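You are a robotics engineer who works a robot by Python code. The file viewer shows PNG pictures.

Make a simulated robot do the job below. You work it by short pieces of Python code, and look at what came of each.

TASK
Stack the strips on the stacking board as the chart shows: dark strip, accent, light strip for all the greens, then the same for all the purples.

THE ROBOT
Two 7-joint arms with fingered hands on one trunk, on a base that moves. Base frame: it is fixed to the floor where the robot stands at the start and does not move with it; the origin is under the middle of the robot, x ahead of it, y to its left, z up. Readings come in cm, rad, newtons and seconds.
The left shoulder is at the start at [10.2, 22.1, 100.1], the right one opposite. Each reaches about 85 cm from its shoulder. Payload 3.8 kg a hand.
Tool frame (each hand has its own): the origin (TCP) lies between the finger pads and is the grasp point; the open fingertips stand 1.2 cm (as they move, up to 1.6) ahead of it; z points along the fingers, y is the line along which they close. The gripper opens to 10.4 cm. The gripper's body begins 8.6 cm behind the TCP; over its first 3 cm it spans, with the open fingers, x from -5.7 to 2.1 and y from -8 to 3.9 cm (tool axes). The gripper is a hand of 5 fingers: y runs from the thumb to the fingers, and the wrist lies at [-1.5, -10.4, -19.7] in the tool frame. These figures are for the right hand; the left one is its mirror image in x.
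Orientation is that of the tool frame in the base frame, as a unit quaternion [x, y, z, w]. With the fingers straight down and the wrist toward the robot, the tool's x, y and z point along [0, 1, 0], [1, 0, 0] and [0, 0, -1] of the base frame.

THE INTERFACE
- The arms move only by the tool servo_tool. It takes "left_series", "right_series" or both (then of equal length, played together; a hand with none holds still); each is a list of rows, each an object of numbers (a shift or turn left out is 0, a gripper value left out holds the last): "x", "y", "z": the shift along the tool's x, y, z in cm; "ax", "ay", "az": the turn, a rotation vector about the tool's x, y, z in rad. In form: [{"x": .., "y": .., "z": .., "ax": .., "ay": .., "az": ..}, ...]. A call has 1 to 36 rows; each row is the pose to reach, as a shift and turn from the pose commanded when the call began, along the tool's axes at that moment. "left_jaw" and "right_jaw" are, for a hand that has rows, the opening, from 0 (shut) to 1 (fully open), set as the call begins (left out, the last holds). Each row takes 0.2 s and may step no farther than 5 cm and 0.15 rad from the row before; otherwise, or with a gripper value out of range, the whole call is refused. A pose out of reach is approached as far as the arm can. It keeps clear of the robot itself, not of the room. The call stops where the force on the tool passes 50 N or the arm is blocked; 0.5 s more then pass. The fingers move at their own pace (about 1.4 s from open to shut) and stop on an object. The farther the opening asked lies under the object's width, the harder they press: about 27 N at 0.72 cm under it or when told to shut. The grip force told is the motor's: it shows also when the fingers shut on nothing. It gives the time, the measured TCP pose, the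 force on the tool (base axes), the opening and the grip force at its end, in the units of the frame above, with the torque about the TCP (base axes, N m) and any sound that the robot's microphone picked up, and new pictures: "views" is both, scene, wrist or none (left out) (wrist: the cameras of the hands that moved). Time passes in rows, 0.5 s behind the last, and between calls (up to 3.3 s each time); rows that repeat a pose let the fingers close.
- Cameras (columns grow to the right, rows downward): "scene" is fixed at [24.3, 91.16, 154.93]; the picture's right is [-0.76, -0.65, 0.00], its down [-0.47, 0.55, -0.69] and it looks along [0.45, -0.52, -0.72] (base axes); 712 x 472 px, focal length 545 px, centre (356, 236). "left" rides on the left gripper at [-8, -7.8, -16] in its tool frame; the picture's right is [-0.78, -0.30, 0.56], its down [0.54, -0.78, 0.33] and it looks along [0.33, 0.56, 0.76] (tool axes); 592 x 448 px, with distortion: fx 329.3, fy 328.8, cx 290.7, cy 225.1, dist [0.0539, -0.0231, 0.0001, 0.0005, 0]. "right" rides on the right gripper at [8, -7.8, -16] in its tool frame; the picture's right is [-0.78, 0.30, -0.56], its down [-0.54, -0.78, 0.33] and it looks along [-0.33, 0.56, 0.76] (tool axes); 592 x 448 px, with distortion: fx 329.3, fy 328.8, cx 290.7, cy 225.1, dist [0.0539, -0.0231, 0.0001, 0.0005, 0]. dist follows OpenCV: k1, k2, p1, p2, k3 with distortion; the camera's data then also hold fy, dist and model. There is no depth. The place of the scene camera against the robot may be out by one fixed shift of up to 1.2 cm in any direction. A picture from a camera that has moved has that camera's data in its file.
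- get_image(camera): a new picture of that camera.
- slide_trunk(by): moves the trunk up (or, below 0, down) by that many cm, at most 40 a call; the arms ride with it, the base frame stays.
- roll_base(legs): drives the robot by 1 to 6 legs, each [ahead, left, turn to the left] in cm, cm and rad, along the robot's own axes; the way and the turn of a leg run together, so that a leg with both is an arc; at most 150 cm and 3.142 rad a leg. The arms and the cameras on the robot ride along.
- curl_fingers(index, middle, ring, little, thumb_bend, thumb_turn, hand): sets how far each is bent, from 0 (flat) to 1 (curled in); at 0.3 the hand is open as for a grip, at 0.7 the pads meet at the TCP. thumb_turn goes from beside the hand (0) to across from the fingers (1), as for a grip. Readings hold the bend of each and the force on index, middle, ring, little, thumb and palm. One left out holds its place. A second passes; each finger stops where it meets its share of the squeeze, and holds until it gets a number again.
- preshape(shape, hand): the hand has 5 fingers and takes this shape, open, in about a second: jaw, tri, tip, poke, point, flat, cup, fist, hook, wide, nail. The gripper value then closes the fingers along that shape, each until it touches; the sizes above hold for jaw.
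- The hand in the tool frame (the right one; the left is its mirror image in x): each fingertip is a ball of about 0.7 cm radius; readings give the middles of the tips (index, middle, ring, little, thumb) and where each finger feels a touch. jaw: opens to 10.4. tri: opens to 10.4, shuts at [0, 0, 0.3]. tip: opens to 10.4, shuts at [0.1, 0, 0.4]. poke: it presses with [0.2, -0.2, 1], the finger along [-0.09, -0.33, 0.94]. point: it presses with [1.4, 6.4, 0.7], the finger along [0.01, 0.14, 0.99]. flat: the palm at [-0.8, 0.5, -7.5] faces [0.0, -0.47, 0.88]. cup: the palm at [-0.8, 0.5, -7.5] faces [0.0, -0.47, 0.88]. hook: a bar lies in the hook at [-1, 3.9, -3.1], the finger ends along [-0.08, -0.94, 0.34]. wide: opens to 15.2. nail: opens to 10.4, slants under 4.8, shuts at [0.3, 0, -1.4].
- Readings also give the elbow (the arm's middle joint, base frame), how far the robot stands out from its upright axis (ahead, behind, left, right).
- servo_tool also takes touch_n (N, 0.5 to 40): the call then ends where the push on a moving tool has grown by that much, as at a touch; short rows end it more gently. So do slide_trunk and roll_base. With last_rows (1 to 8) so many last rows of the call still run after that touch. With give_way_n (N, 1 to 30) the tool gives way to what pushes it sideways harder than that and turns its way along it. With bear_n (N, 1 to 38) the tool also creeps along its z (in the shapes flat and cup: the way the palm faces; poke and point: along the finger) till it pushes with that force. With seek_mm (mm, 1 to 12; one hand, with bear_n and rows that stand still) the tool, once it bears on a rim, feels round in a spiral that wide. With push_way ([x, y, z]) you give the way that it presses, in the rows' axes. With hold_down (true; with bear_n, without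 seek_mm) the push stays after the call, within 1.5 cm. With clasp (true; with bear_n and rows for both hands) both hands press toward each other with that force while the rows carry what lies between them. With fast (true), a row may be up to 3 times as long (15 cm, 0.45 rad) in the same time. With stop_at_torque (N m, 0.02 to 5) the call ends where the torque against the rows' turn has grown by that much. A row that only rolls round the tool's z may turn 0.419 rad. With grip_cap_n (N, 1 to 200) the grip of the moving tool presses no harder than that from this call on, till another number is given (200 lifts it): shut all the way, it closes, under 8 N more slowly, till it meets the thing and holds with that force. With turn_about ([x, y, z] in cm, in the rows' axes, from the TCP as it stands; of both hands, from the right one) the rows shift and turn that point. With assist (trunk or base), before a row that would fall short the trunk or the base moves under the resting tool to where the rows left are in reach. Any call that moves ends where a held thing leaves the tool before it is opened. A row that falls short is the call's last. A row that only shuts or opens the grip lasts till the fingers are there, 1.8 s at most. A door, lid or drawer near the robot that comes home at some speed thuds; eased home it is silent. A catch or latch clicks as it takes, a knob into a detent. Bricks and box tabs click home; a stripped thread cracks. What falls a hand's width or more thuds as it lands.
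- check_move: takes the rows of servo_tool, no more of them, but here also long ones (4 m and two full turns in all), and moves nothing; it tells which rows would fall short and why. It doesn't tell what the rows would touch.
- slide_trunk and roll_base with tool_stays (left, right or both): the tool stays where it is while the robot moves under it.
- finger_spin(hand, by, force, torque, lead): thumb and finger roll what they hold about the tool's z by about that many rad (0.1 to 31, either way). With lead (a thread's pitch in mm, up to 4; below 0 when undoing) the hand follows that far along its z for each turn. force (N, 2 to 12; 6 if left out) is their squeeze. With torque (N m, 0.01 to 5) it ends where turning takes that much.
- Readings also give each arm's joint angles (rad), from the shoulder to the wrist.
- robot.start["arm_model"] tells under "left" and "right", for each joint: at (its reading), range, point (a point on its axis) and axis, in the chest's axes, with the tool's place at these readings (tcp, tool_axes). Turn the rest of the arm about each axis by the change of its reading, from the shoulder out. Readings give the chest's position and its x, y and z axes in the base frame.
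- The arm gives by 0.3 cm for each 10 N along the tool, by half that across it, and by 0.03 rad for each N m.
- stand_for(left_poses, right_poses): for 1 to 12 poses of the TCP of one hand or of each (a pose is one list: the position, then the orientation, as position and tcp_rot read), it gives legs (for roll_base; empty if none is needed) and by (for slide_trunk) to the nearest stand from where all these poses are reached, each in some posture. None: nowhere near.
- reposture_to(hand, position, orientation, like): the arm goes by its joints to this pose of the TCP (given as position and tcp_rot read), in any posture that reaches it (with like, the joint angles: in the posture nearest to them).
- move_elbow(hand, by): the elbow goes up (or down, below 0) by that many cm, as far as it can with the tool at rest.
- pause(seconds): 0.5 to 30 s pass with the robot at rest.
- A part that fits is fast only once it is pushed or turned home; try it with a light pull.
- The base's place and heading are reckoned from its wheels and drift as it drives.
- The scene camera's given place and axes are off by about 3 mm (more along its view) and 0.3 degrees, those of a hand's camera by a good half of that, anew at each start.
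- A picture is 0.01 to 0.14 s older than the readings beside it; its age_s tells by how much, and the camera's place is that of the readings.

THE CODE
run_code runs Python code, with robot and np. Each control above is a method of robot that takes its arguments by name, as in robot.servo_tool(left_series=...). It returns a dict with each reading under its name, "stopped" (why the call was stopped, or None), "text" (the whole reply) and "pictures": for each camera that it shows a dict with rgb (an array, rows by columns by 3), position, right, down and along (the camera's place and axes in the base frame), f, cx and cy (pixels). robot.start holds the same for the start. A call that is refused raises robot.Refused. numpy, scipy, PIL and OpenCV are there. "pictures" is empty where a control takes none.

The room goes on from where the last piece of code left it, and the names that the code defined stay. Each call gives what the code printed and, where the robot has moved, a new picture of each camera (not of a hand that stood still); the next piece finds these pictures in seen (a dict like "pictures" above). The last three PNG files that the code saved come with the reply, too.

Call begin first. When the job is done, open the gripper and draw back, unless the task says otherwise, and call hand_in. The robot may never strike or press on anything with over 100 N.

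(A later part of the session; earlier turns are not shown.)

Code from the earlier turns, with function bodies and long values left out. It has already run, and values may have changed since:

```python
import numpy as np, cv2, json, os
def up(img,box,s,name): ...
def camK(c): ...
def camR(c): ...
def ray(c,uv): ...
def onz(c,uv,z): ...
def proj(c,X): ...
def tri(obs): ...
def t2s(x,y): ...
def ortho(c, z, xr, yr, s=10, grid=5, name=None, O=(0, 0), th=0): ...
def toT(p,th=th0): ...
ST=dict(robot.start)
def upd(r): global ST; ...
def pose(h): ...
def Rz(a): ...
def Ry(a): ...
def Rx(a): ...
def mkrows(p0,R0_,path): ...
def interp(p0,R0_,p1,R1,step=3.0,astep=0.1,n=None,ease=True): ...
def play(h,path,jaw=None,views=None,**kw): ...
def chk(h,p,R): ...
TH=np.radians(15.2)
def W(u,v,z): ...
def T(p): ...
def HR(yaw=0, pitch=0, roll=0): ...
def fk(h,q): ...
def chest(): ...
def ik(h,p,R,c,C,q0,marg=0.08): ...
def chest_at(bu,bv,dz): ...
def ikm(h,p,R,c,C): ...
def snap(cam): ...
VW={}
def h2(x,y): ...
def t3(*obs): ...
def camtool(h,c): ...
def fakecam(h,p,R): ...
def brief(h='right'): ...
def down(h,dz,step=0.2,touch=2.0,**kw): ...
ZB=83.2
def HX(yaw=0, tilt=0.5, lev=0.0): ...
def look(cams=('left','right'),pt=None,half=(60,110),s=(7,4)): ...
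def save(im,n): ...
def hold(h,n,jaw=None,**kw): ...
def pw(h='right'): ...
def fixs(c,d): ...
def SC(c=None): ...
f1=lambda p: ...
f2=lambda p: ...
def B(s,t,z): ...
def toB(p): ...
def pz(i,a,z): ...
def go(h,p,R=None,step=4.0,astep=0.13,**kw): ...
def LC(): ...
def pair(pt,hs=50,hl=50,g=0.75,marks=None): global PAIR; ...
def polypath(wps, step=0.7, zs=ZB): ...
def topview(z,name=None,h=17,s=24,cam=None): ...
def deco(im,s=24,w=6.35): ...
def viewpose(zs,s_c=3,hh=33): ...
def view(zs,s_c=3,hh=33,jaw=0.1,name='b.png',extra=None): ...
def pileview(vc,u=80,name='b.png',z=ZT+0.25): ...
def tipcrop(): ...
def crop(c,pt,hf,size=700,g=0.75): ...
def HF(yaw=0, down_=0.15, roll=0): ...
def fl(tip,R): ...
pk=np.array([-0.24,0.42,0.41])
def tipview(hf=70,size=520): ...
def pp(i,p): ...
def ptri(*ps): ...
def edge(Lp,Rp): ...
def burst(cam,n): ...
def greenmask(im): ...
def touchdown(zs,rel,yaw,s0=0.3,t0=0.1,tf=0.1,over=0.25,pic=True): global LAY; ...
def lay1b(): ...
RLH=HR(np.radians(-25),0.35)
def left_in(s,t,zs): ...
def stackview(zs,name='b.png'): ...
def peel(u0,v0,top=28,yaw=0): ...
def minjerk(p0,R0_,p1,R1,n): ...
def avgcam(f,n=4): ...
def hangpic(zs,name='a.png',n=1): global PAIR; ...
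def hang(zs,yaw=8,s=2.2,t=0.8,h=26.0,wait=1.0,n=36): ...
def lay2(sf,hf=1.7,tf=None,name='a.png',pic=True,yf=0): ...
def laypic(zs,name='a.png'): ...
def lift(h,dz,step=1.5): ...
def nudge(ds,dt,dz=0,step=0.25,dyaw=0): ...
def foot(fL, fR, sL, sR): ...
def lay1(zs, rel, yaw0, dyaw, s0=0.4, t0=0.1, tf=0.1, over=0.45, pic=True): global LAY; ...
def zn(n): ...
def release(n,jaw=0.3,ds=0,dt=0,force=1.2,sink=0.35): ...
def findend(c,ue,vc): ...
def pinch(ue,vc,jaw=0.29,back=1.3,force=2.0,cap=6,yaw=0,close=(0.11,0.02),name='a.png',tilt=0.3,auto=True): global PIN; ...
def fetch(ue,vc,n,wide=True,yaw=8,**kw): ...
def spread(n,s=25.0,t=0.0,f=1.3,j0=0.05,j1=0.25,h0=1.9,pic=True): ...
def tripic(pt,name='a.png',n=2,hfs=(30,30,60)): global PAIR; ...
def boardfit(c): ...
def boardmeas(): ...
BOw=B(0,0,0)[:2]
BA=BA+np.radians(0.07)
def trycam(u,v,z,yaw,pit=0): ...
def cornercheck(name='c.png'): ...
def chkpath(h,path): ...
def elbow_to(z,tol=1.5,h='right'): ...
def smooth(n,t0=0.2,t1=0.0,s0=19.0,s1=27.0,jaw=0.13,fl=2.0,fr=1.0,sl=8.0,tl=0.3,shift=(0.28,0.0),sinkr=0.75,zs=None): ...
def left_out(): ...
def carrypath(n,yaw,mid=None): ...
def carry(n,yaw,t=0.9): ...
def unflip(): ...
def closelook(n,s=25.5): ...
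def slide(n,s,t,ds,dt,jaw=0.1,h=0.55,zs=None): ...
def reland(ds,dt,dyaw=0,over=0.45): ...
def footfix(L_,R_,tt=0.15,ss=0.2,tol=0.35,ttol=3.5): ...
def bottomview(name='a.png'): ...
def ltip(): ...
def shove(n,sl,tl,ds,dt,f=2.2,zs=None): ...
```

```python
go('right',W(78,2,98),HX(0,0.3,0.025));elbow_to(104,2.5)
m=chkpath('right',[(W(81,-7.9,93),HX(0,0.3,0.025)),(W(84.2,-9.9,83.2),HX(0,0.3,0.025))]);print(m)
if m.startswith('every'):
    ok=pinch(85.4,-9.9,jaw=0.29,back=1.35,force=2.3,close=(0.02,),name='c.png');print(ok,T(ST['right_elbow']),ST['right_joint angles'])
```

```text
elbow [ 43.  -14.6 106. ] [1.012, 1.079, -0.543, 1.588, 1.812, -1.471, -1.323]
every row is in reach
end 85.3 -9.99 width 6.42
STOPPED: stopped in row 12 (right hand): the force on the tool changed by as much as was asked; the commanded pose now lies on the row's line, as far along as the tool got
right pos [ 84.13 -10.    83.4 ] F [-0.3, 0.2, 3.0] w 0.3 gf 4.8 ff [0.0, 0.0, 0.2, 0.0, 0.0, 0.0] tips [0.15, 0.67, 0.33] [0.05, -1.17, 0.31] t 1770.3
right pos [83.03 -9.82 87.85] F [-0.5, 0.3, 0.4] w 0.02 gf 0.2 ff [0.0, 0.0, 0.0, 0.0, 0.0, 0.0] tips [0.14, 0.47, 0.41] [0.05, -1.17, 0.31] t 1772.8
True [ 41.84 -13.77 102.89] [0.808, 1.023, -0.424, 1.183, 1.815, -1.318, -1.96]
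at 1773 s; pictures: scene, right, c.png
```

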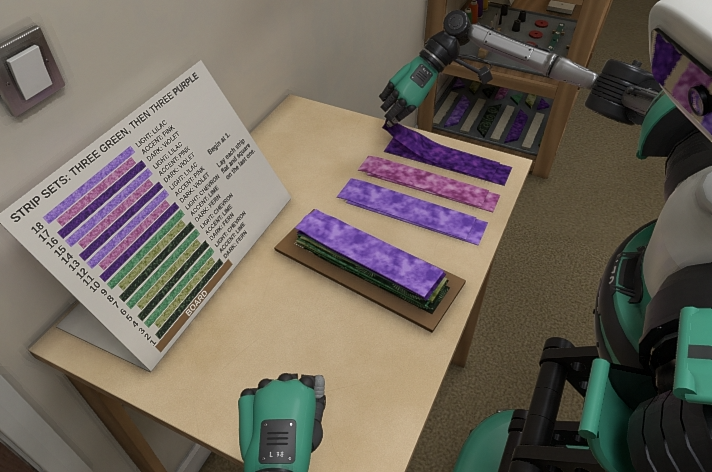

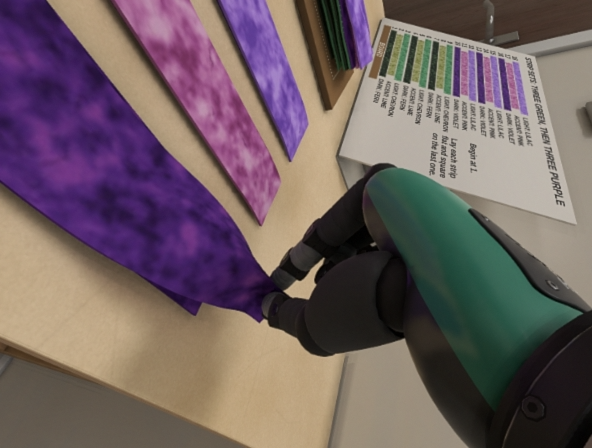

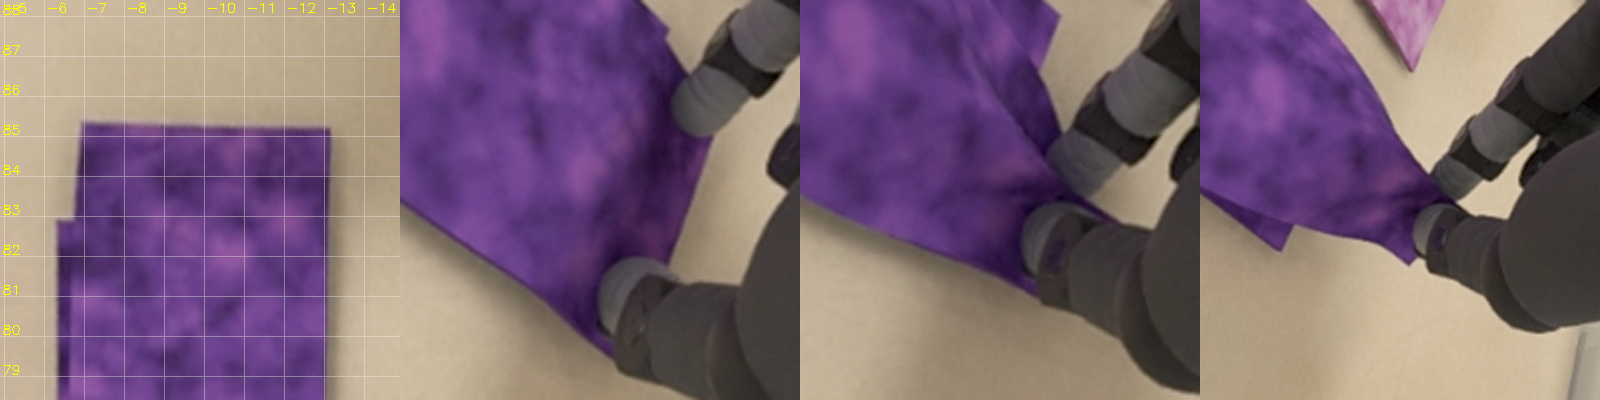

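```python
def carry(n,yaw,t=0.9,h=25.7):
    if ST['right_grip_force']<3: hold('right',4,jaw=0.0,grip_cap_n=4);brief()
    r=peel(PIN['p'][0],PIN['p'][1]);brief();print('after peel',ST['right_joint angles'],T(ST['right_elbow']))
    if r['stopped']: return
    if ST['right_joint angles'][1]>1.15: elbow_to(ST['right_elbow'][2]-4)
    if PIN['p'][1]<4:
        p,R=pose('right');play('right',minjerk(p,R,W(66,6,111),HX(0,0.5,0.025),int(10+abs(6-PIN['p'][1]))));print('mid',ST['right_joint angles'],T(ST['right_elbow']))
    for k in range(4):
        if ST['right_joint angles'][1]<1.2: break
        elbow_to(ST['right_elbow'][2]-4)
    m=chkpath('right',carrypath(n,yaw)[7:]);print(m)
    if not m.startswith('every'): print('PATH NOT OK');return
    hang(zn(n)-0.2,yaw=yaw,s=2.5,t=t,h=h,n=28);print('hang',ST['right_joint angles'],T(ST['right_elbow']))
carry(12,28,t=1.2)
```

```text
right pos [83.03 -9.82 87.84] F [0.6, -0.8, 0.3] w 0.02 gf 3.6 ff [0.0, 0.0, 0.0, 0.0, 0.1, 0.0] tips [0.23, 0.37, 0.38] [0.05, -1.17, 0.31] t 1774.1
right pos [ 63.18  -9.99 110.62] F [0.2, -0.4, -0.5] w 0.02 gf 4.3 ff [0.0, 0.1, 0.0, 0.0, 0.0, 0.1] tips [0.23, 0.37, 0.38] [0.05, -1.17, 0.31] t 1780.9
after peel [-0.246, 1.295, 1.03, 1.819, 2.115, -1.696, -1.47] [ 29.11 -18.28 108.56]
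elbow [ 32.1 -17.2 105.5] [0.187, 1.18, 0.747, 1.819, 1.986, -1.843, -1.391]
mid [0.307, 1.442, 0.372, 2.14, 2.08, -1.332, -1.107] [ 32.81 -18.41 111.77]
elbow [ 35.4 -17.6 108.4] [0.545, 1.276, 0.215, 2.138, 1.965, -1.473, -1.038]
elbow [ 38.  -16.  104.7] [0.635, 1.112, 0.201, 2.138, 1.862, -1.613, -0.99]
every row is in reach
TCP [  2.67   1.1  112.54]
hang [1.267, 0.702, -0.506, 2.225, 1.737, -1.562, -0.696] [ 51.87  -7.63 106.48]
at 1799 s; pictures: scene, right, a.png
```

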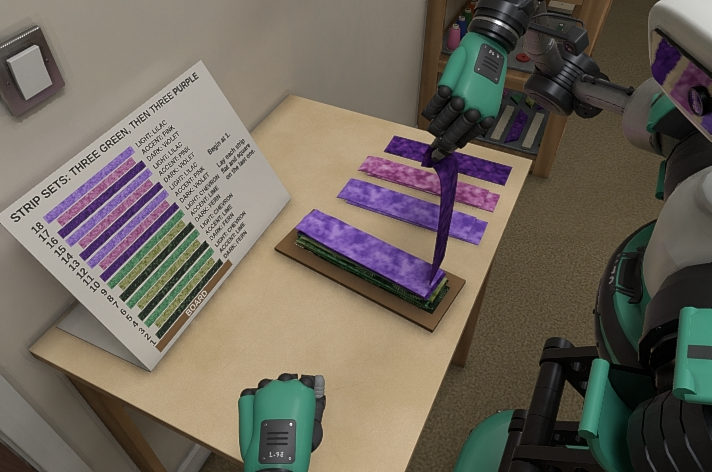

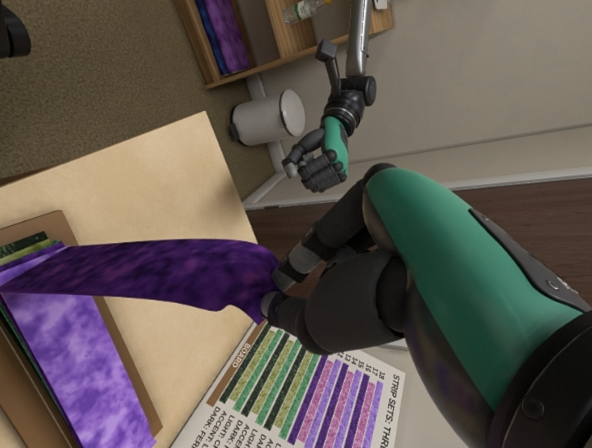

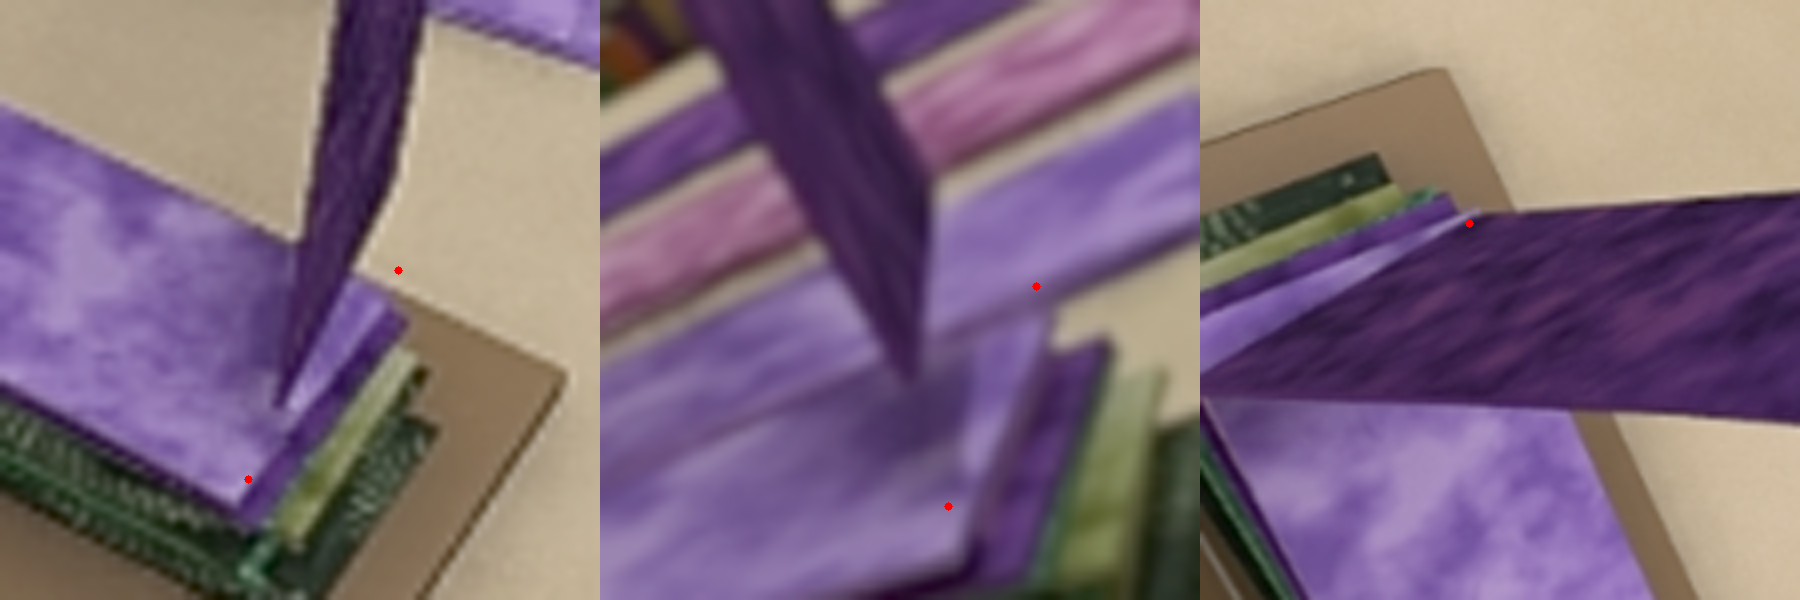

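```python
rel,tw,st=foot([(275,410),(915,388)],[(392,190),(935,172)],[(238,506),(964,565)],[(388,298),(1053,308)])
if abs(tw)<12: lay1(st[2],rel,28,tw*0.9,s0=0.0,t0=0.15)
```

```text
foot [ 0.53  2.47 88.51] [ 0.99 -3.21 89.28] res 0.4 twist -4.6 rel [ -1.91  -1.48 -23.64] | stack [ 0.72  3.31 86.27] [ 0.43 -2.58 86.91]
touch [ 0.03  0.13 -0.02]
TCP [ 10.11   1.15 105.43]
at 1812 s; pictures: scene, right, a.png
```

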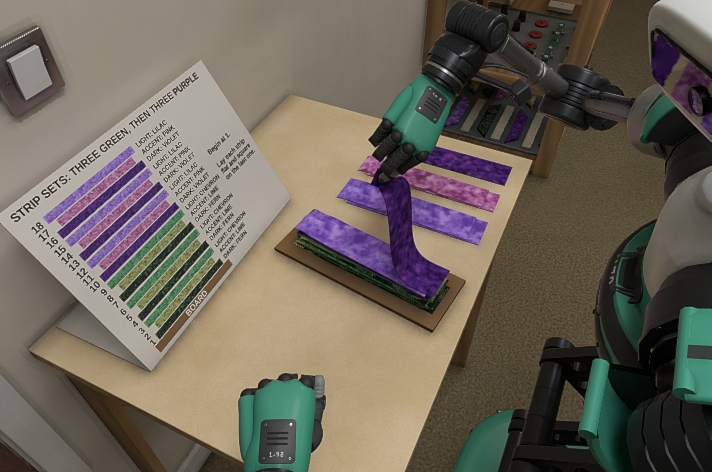

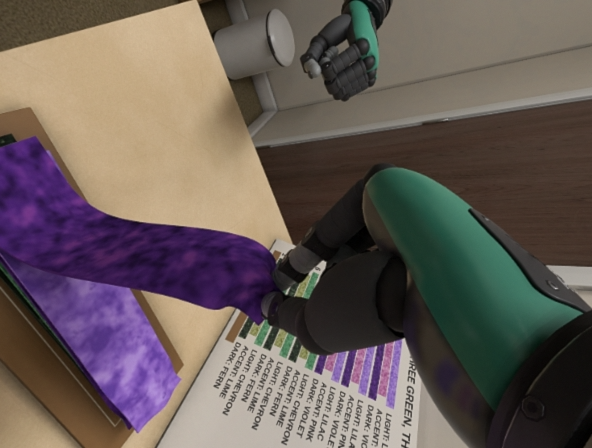

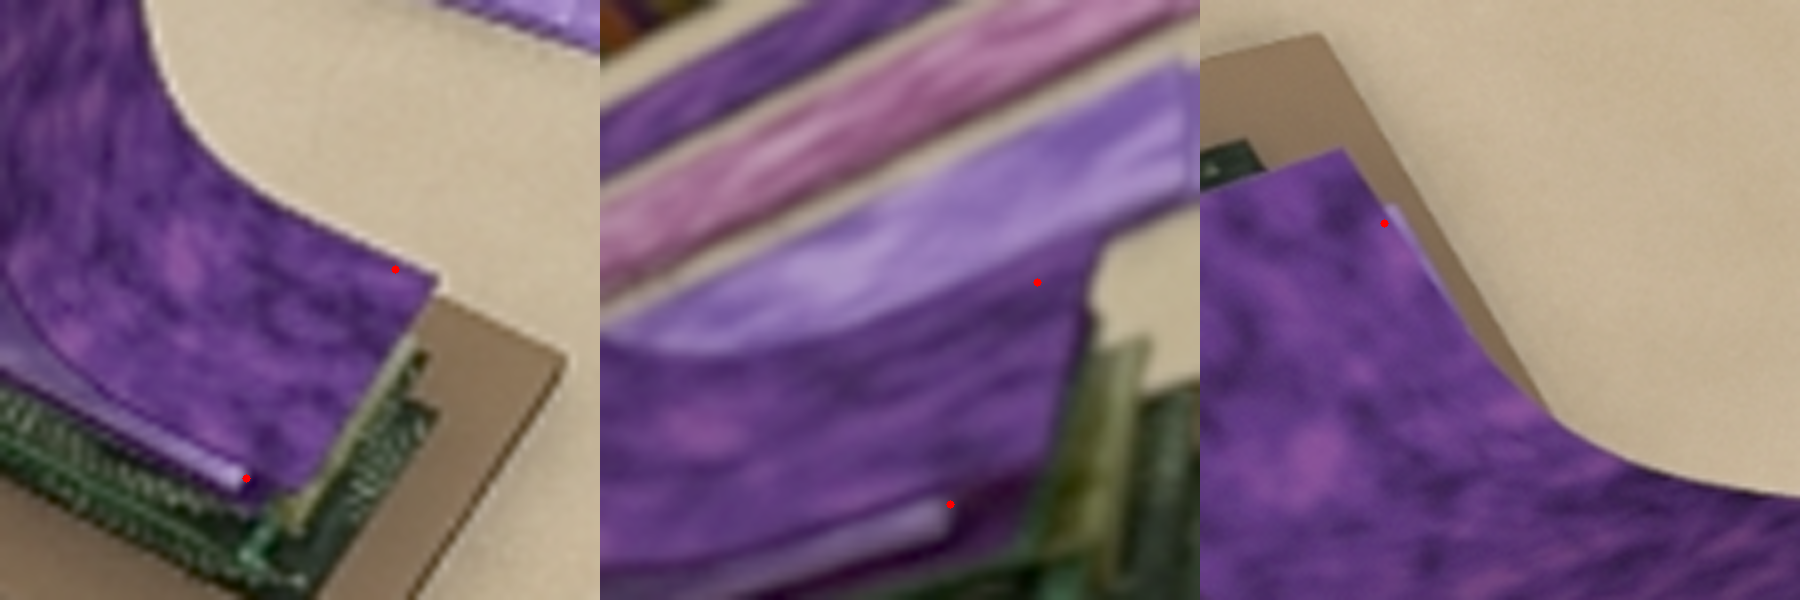

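```python
if footfix([(295,492),(1045,452)],[(441,279),(1112,228)],tol=0.45):
    lay2(24.65,hf=2.9,tf=0.15);print(ST['right_joint angles'],T(ST['right_elbow']))
```

```text
[-0.47  3.1  86.8 ] [-0.41 -3.24 86.91] [-0.44 -0.07 86.85] twist -0.6
TCP [24.66  0.07 89.53]
[1.002, 0.565, -0.724, 1.58, 1.234, -1.236, -0.913] [50.88 -3.51 99.22]
at 1819 s; pictures: scene, right, a.png
```

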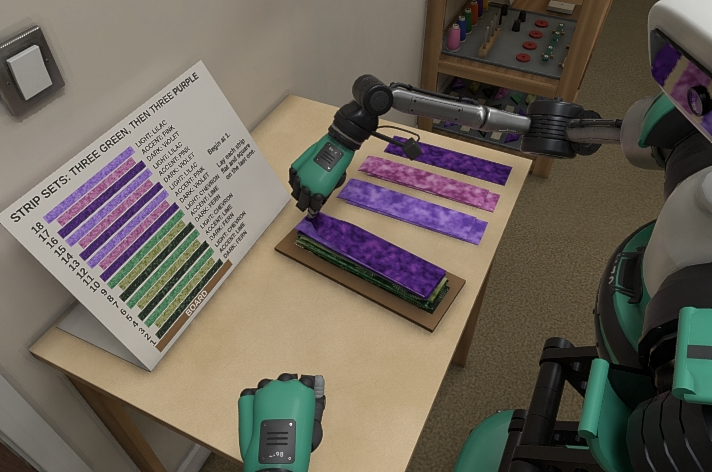

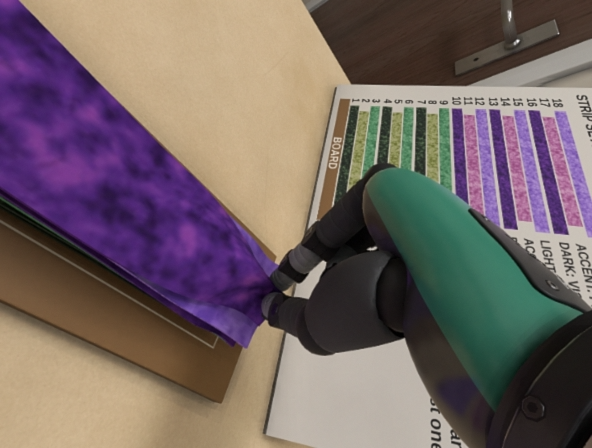

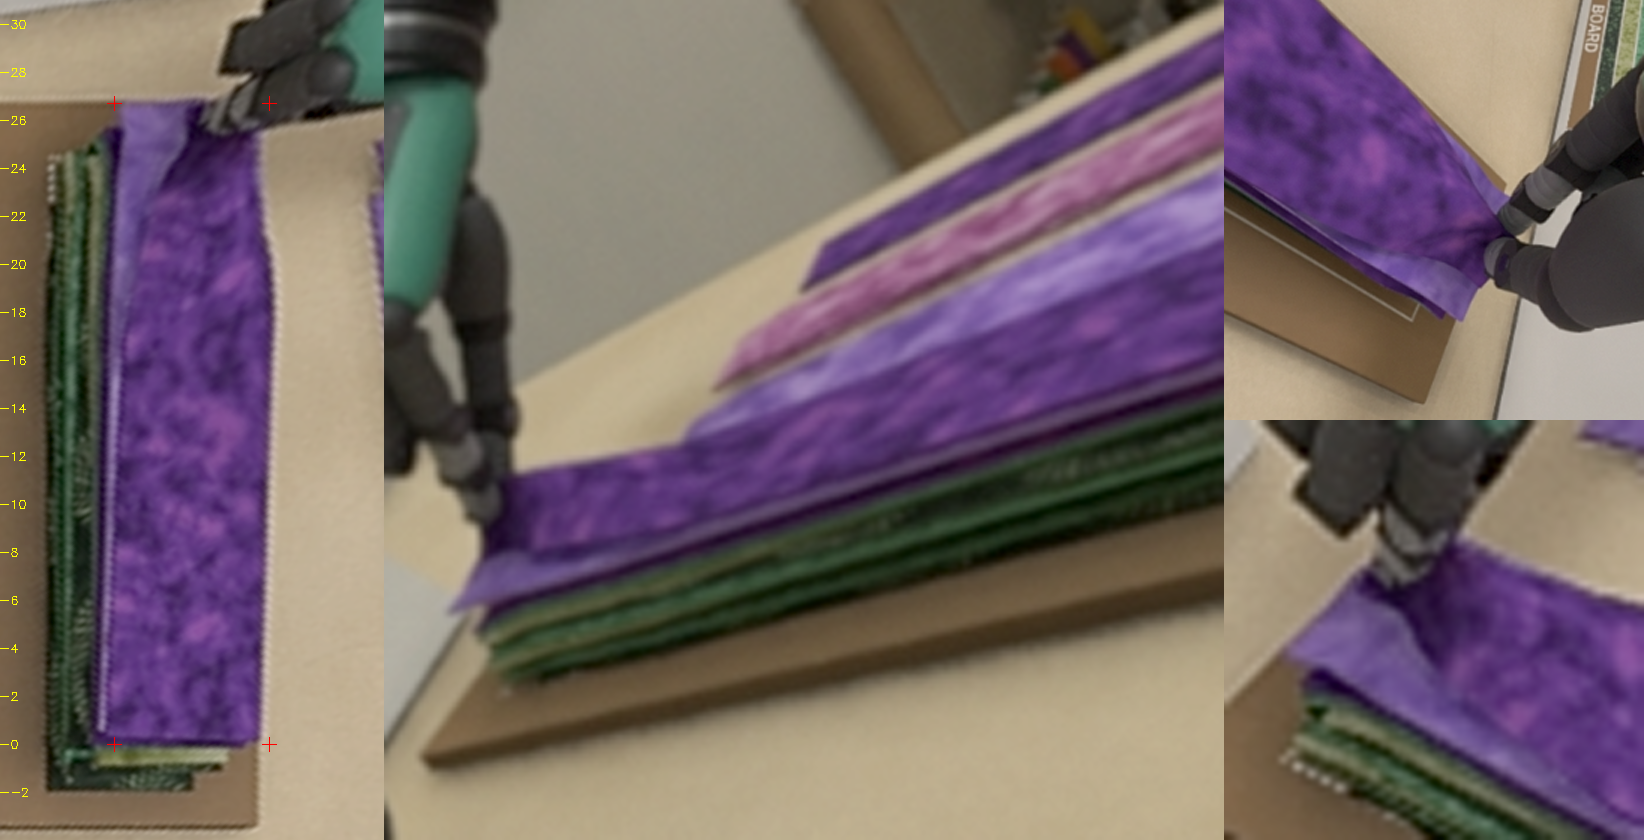

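```python
release(13,ds=0.1,dt=0.1,sink=0.35);N=13
```

```text
right pos [84.18 23.22 88.  ] F [-0.4, 0.1, 1.4] w 0.02 gf 4.0 ff [0.0, 0.1, 0.1, 0.1, 0.0, 0.0] tips [0.22, 0.45, 0.31] [-0.01, -1.12, 0.42] t 1821.7
right pos [84.04 23.26 87.7 ] F [0.3, -0.3, 0.5] w 2.76 gf 0.5 ff [0.0, 0.1, 0.1, 0.0, 0.1, 0.0] tips [0.12, 1.97, 0.22] [-0.04, -1.92, 0.35] t 1824.0
at 1830 s; pictures: scene, right, b.png
```

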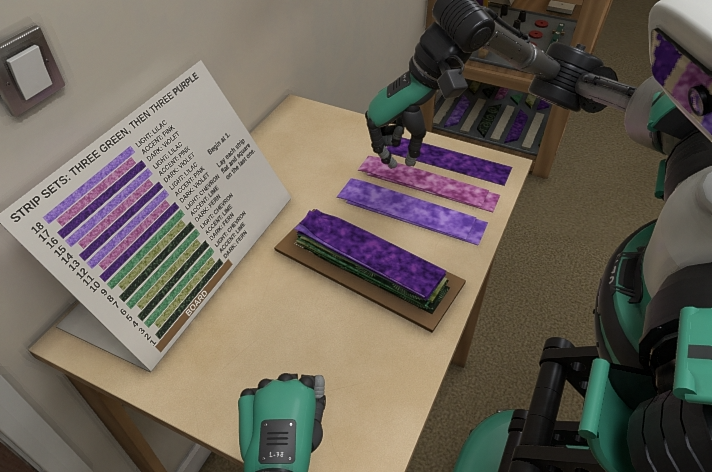

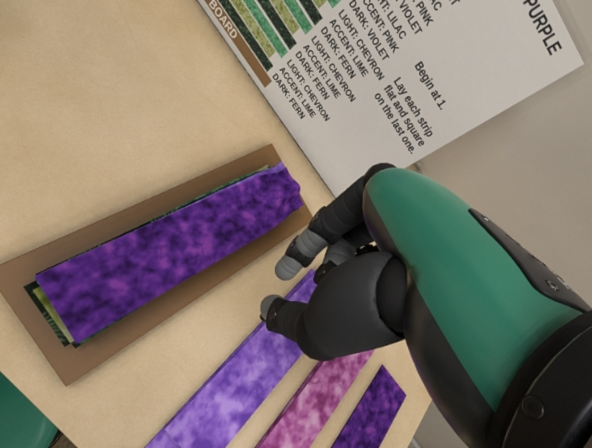

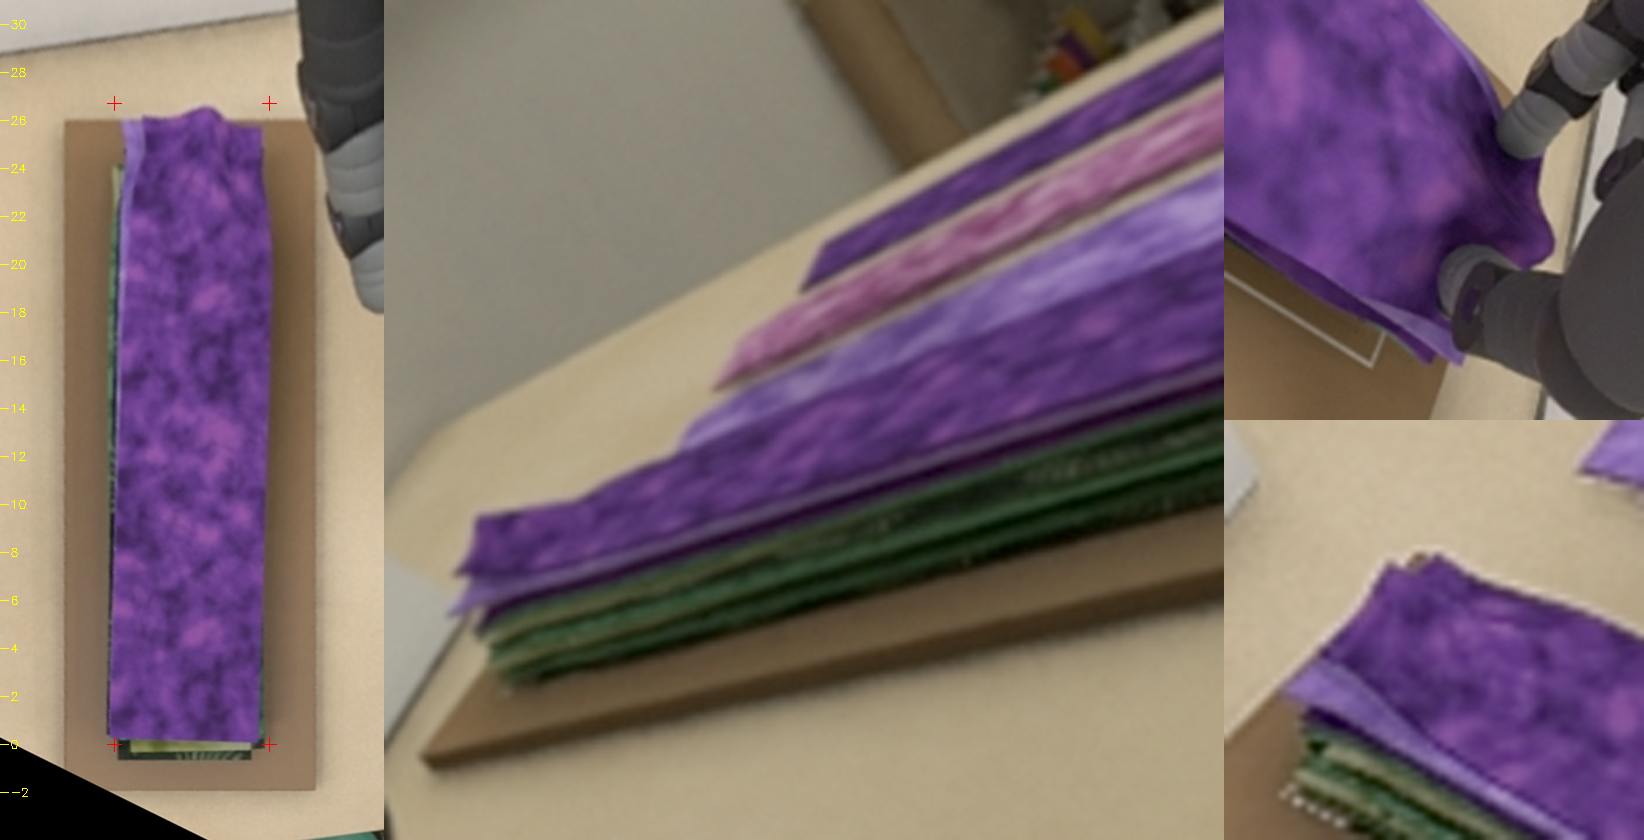

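```python
def smooth(n,t0=0.0,t1=0.0,s0=19.0,s1=27.0,jaw=0.13,fl=2.0,fr=1.2,sl=8.0,tl=0.3,shift=(0.12,0.0),sinkr=0.45,zs=None):
    if zs is None: zs=zn(n)-0.15
    RF=HX(BA,0.35,0.025)
    go('right',B(22,t0,zs+9),RF,jaw=jaw)
    left_in(sl,tl,zs)
    go('left',B(sl,tl,zs+0.8)-RLH@pk,RLH,step=0.4)
    go('left',B(sl+shift[0],tl+shift[1],zs+0.0)-RLH@pk,RLH,step=0.12);a=ltip()
    hold('left',8,bear_n=fl,push_way=pw('left'),hold_down=True);print('left tip',a,ltip(),ST['left_contact_force'])
    go('right',B(s0,t0,zs+2.0),RF)
    go('right',B(s0,t0,zs+sinkr),RF,step=0.3)
    p0,R0_=pose('right');z=p0[2]
    play('right',interp(p0,R0_,B(s1,t1,z),R0_,n=22,ease=False),bear_n=fr,push_way=pw());print('right',toB(pose('right')[0]),ST['right_contact_force'],'left',ltip(),ST['left_contact_force'],'elbow',T(ST['right_elbow']))
    lift('right',6)
    lift('left',1.5,0.3)
    left_out()
    stackview(zs)
smooth(13,t0=-0.25,t1=-0.1,tl=0.15)
```

```text
left tip [ 7.88  0.5  87.45] [ 7.75  0.39 87.2 ] [-0.4, 0.2, 0.6]
right [27.08 -0.09 87.4 ] [0.0, 0.1, -1.0] left [ 7.    0.28 86.91] [1.1, -0.3, 1.7] elbow [ 51.85  -4.45 101.16]
at 1867 s; pictures: scene, left, b.png
```

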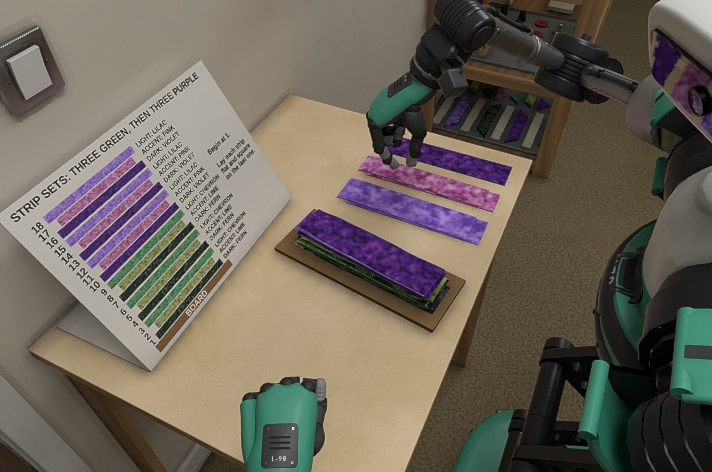

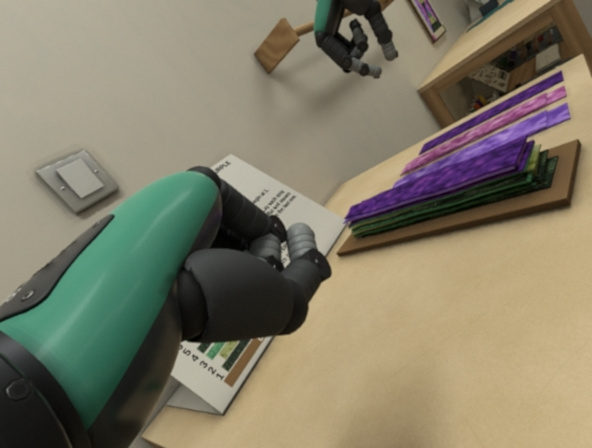

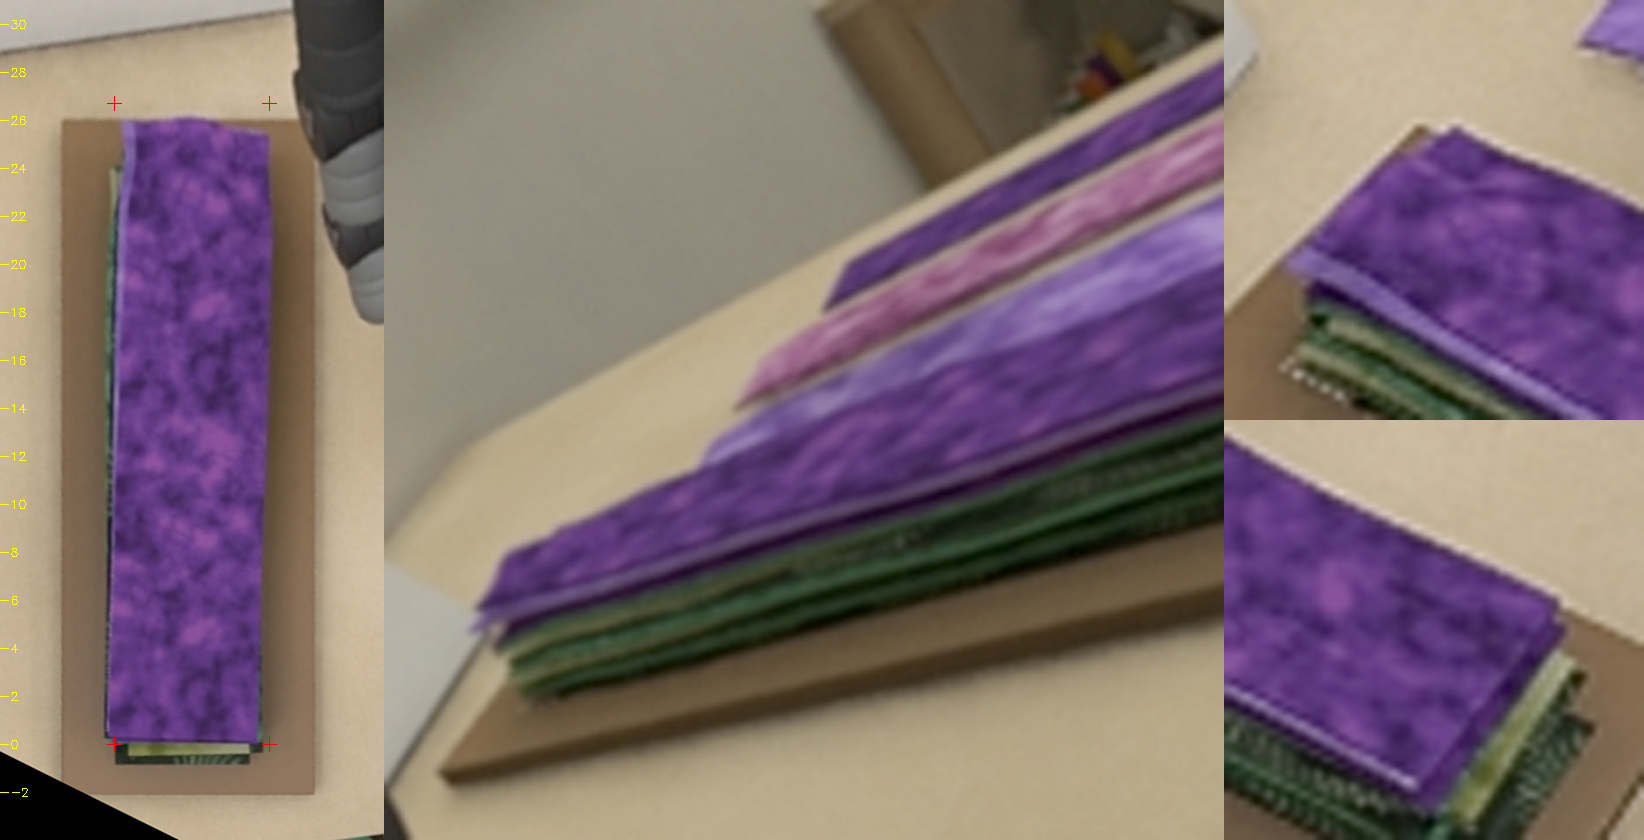

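```python
go('right',W(77,4,98),HX(0,0.3,0.025));elbow_to(104,2.5)
ok=pinch(85.3,-0.6,jaw=0.345,back=1.6,force=2.5,close=(0.18,0.10,0.03),name='c.png');print(ok,T(ST['right_elbow']),ST['right_joint angles'])
```

```text
elbow [ 41.9 -15.  106.4] [1.0, 1.114, -0.576, 1.677, 1.826, -1.414, -1.267]
end 85.25 -0.82 width 5.45
STOPPED: stopped in row 11 (right hand): the force on the tool changed by as much as was asked; the commanded pose now lies on the row's line, as far along as the tool got
right pos [83.78 -0.63 83.38] F [-1.1, 0.4, 1.1] w 1.44 gf 2.2 ff [0.0, 0.0, 0.1, 0.1, 0.1, 0.1] tips [0.22, 0.79, 0.33] [0.0, -1.32, 0.22] t 1879.3
right pos [83.78 -0.62 83.34] F [-0.3, 0.5, 2.5] w 0.83 gf 0.4 ff [1.1, 0.0, 0.0, 0.2, 0.0, 0.1] tips [0.13, 0.65, 0.4] [0.05, -1.11, 0.22] t 1881.0
right pos [83.78 -0.59 83.38] F [-0.3, -0.1, 3.2] w 0.22 gf 1.3 ff [0.5, 0.0, 0.1, 0.1, 0.1, 0.0] tips [0.04, 0.68, 0.39] [-0.14, -1.19, 0.24] t 1882.4
right pos [82.8  -0.53 87.73] F [-0.6, 0.3, 0.4] w 0.01 gf 0.7 ff [0.0, 0.0, 0.0, 0.0, 0.0, 0.0] tips [0.06, 0.6, 0.48] [-0.14, -1.19, 0.24] t 1884.7
True [ 41.39 -14.13 102.8 ] [0.775, 1.045, -0.534, 1.468, 1.785, -1.134, -1.724]
at 1885 s; pictures: scene, right, c.png
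```

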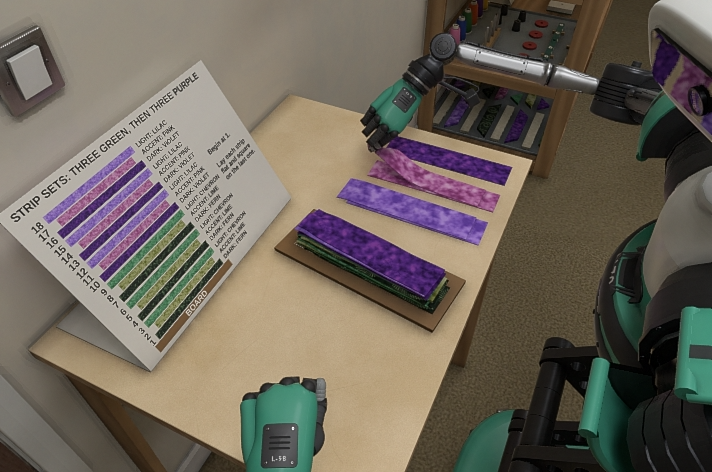

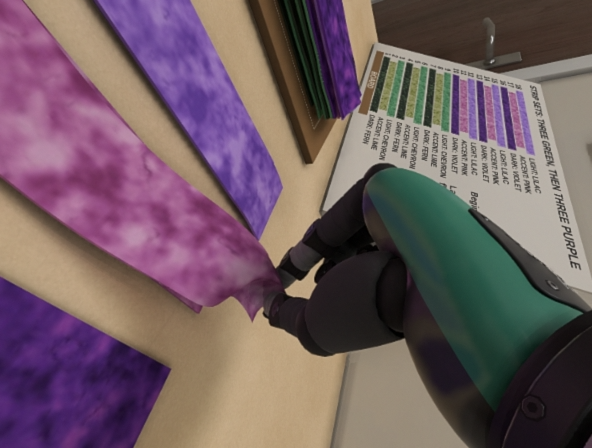

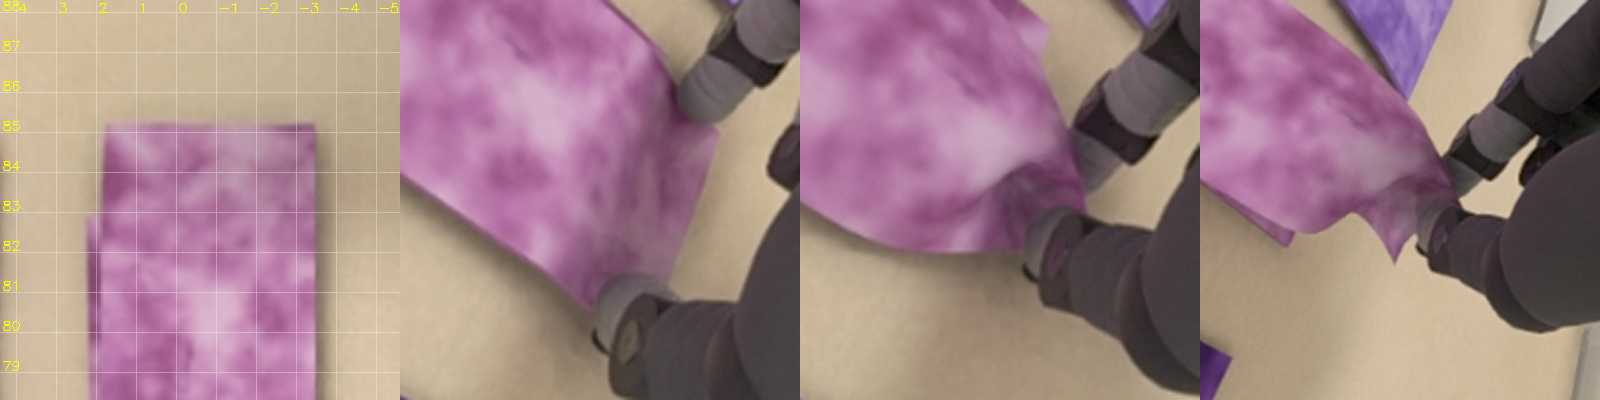

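```python
hold('right',5,jaw=0.0,grip_cap_n=3.2);brief();hold('right',3);brief();save(tipview(90,500),'c.png')
```

```text
right pos [82.81 -0.53 87.74] F [0.5, -0.6, -0.2] w 0.01 gf 3.1 ff [0.1, 0.1, 0.0, 0.1, 0.0, 0.1] tips [0.06, 0.6, 0.48] [-0.06, -1.03, 0.28] t 1885.9
right pos [82.8  -0.53 87.74] F [0.4, -0.1, 0.0] w 0.01 gf 3.5 ff [0.0, 0.1, 0.0, 0.1, 0.0, 0.0] tips [0.06, 0.6, 0.48] [-0.06, -1.03, 0.28] t 1886.6
at 1887 s; pictures: scene, c.png
```

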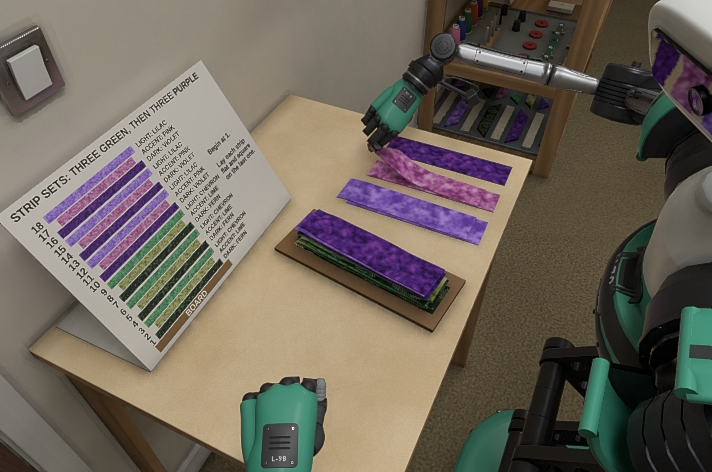

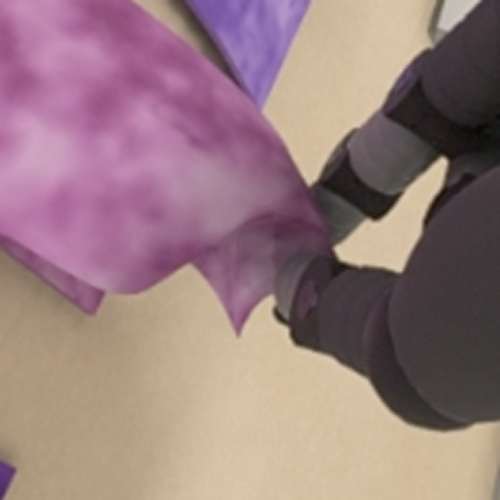

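```python
carry(13,-6,t=0.6,h=24.9)
```

```text
right pos [ 62.79  -0.56 110.61] F [-0.8, 0.7, -0.4] w 0.01 gf 3.1 ff [0.0, 0.0, 0.1, 0.0, 0.1, 0.0] tips [0.06, 0.6, 0.48] [-0.06, -1.03, 0.28] t 1893.4
after peel [1.061, 2.009, -0.642, 2.107, 2.566, -1.134, -1.604] [ 22.53 -16.51 122.75]
elbow [ 23.8 -17.5 119.3] [1.3, 1.904, -0.806, 2.105, 2.436, -1.206, -1.499]
mid [1.241, 1.649, -0.654, 2.143, 2.22, -1.189, -1.204] [ 30.31 -18.67 117.08]
elbow [ 31.7 -18.5 114.3] [1.944, 1.607, -1.267, 2.133, 2.194, -1.265, -1.148]
elbow [ 32.  -18.6 114.2] [1.95, 1.606, -1.262, 2.129, 2.197, -1.271, -1.143]
elbow [ 32.  -18.6 114.2] [1.95, 1.606, -1.262, 2.131, 2.197, -1.271, -1.143]
elbow [ 32.  -18.6 114.2] [1.95, 1.606, -1.262, 2.131, 2.197, -1.271, -1.143]
every row is in reach
TCP [  2.5    0.61 112.36]
hang [2.14, 1.016, -1.274, 2.389, 1.676, -1.197, 0.01] [ 46.39 -12.61 120.19]
at 1915 s; pictures: scene, right, a.png
```

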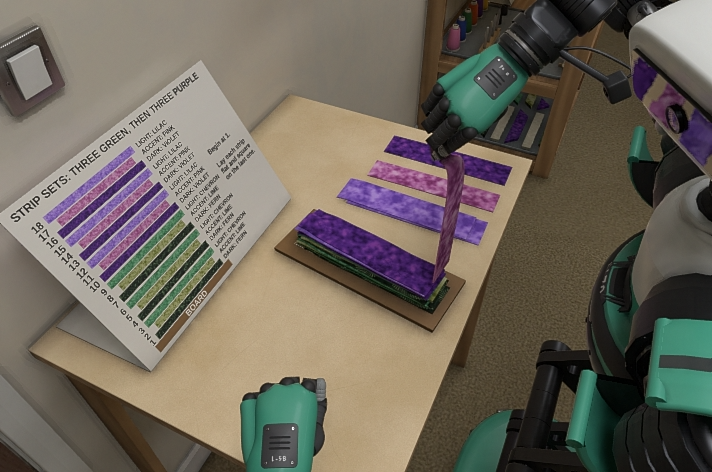

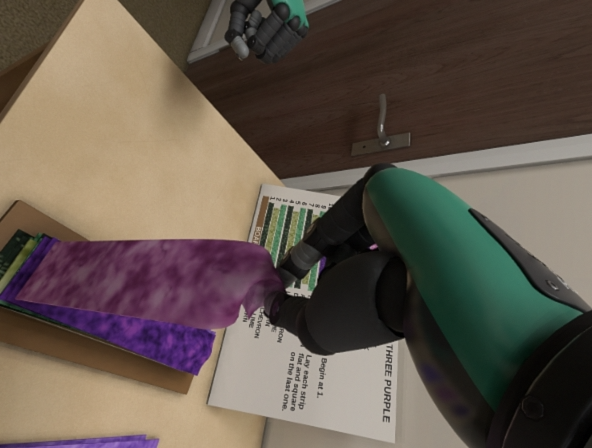

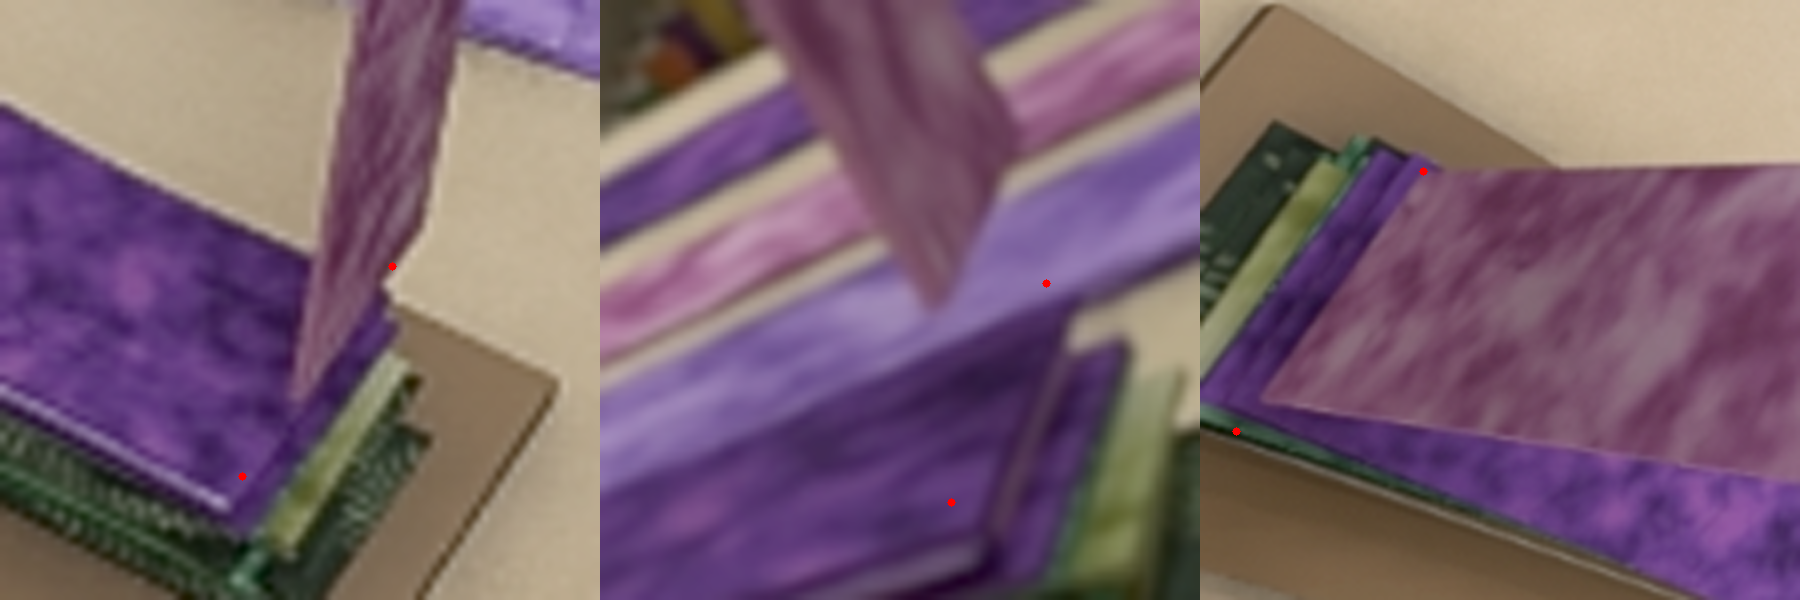

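```python
rel,tw,st=foot([(291,415),(938,318)],[(422,232),(1021,133)],[(236,500),(985,530)],[(388,292),(1085,300)])
print(ptri((291,415),(938,318),(1430,170)),ptri((422,232),(1021,133),(1260,402)))
if abs(tw)<12: lay1(st[2],rel,-6,tw*0.9,s0=0.0,t0=0.3)
```

```text
foot [-0.23  3.15 89.83] [-0.26 -2.27 89.93] res 0.7 twist 0.2 rel [ -2.74  -0.17 -22.48] | stack [ 0.46  3.43 87.  ] [ 0.34 -2.87 87.1 ]
(array([-0.12,  2.8 , 89.59]), array([ 0.7, -0.7,  0. ,  1.2,  0.7, -0.7])) (array([-0.17, -2.67, 89.68]), array([ 0.8, -0.7,  0.4,  1. ,  1.7, -0.7]))
touch [ 0.06 -0.17 -0.06]
TCP [ 10.77   0.57 104.68]
at 1926 s; pictures: scene, right, a.png
```

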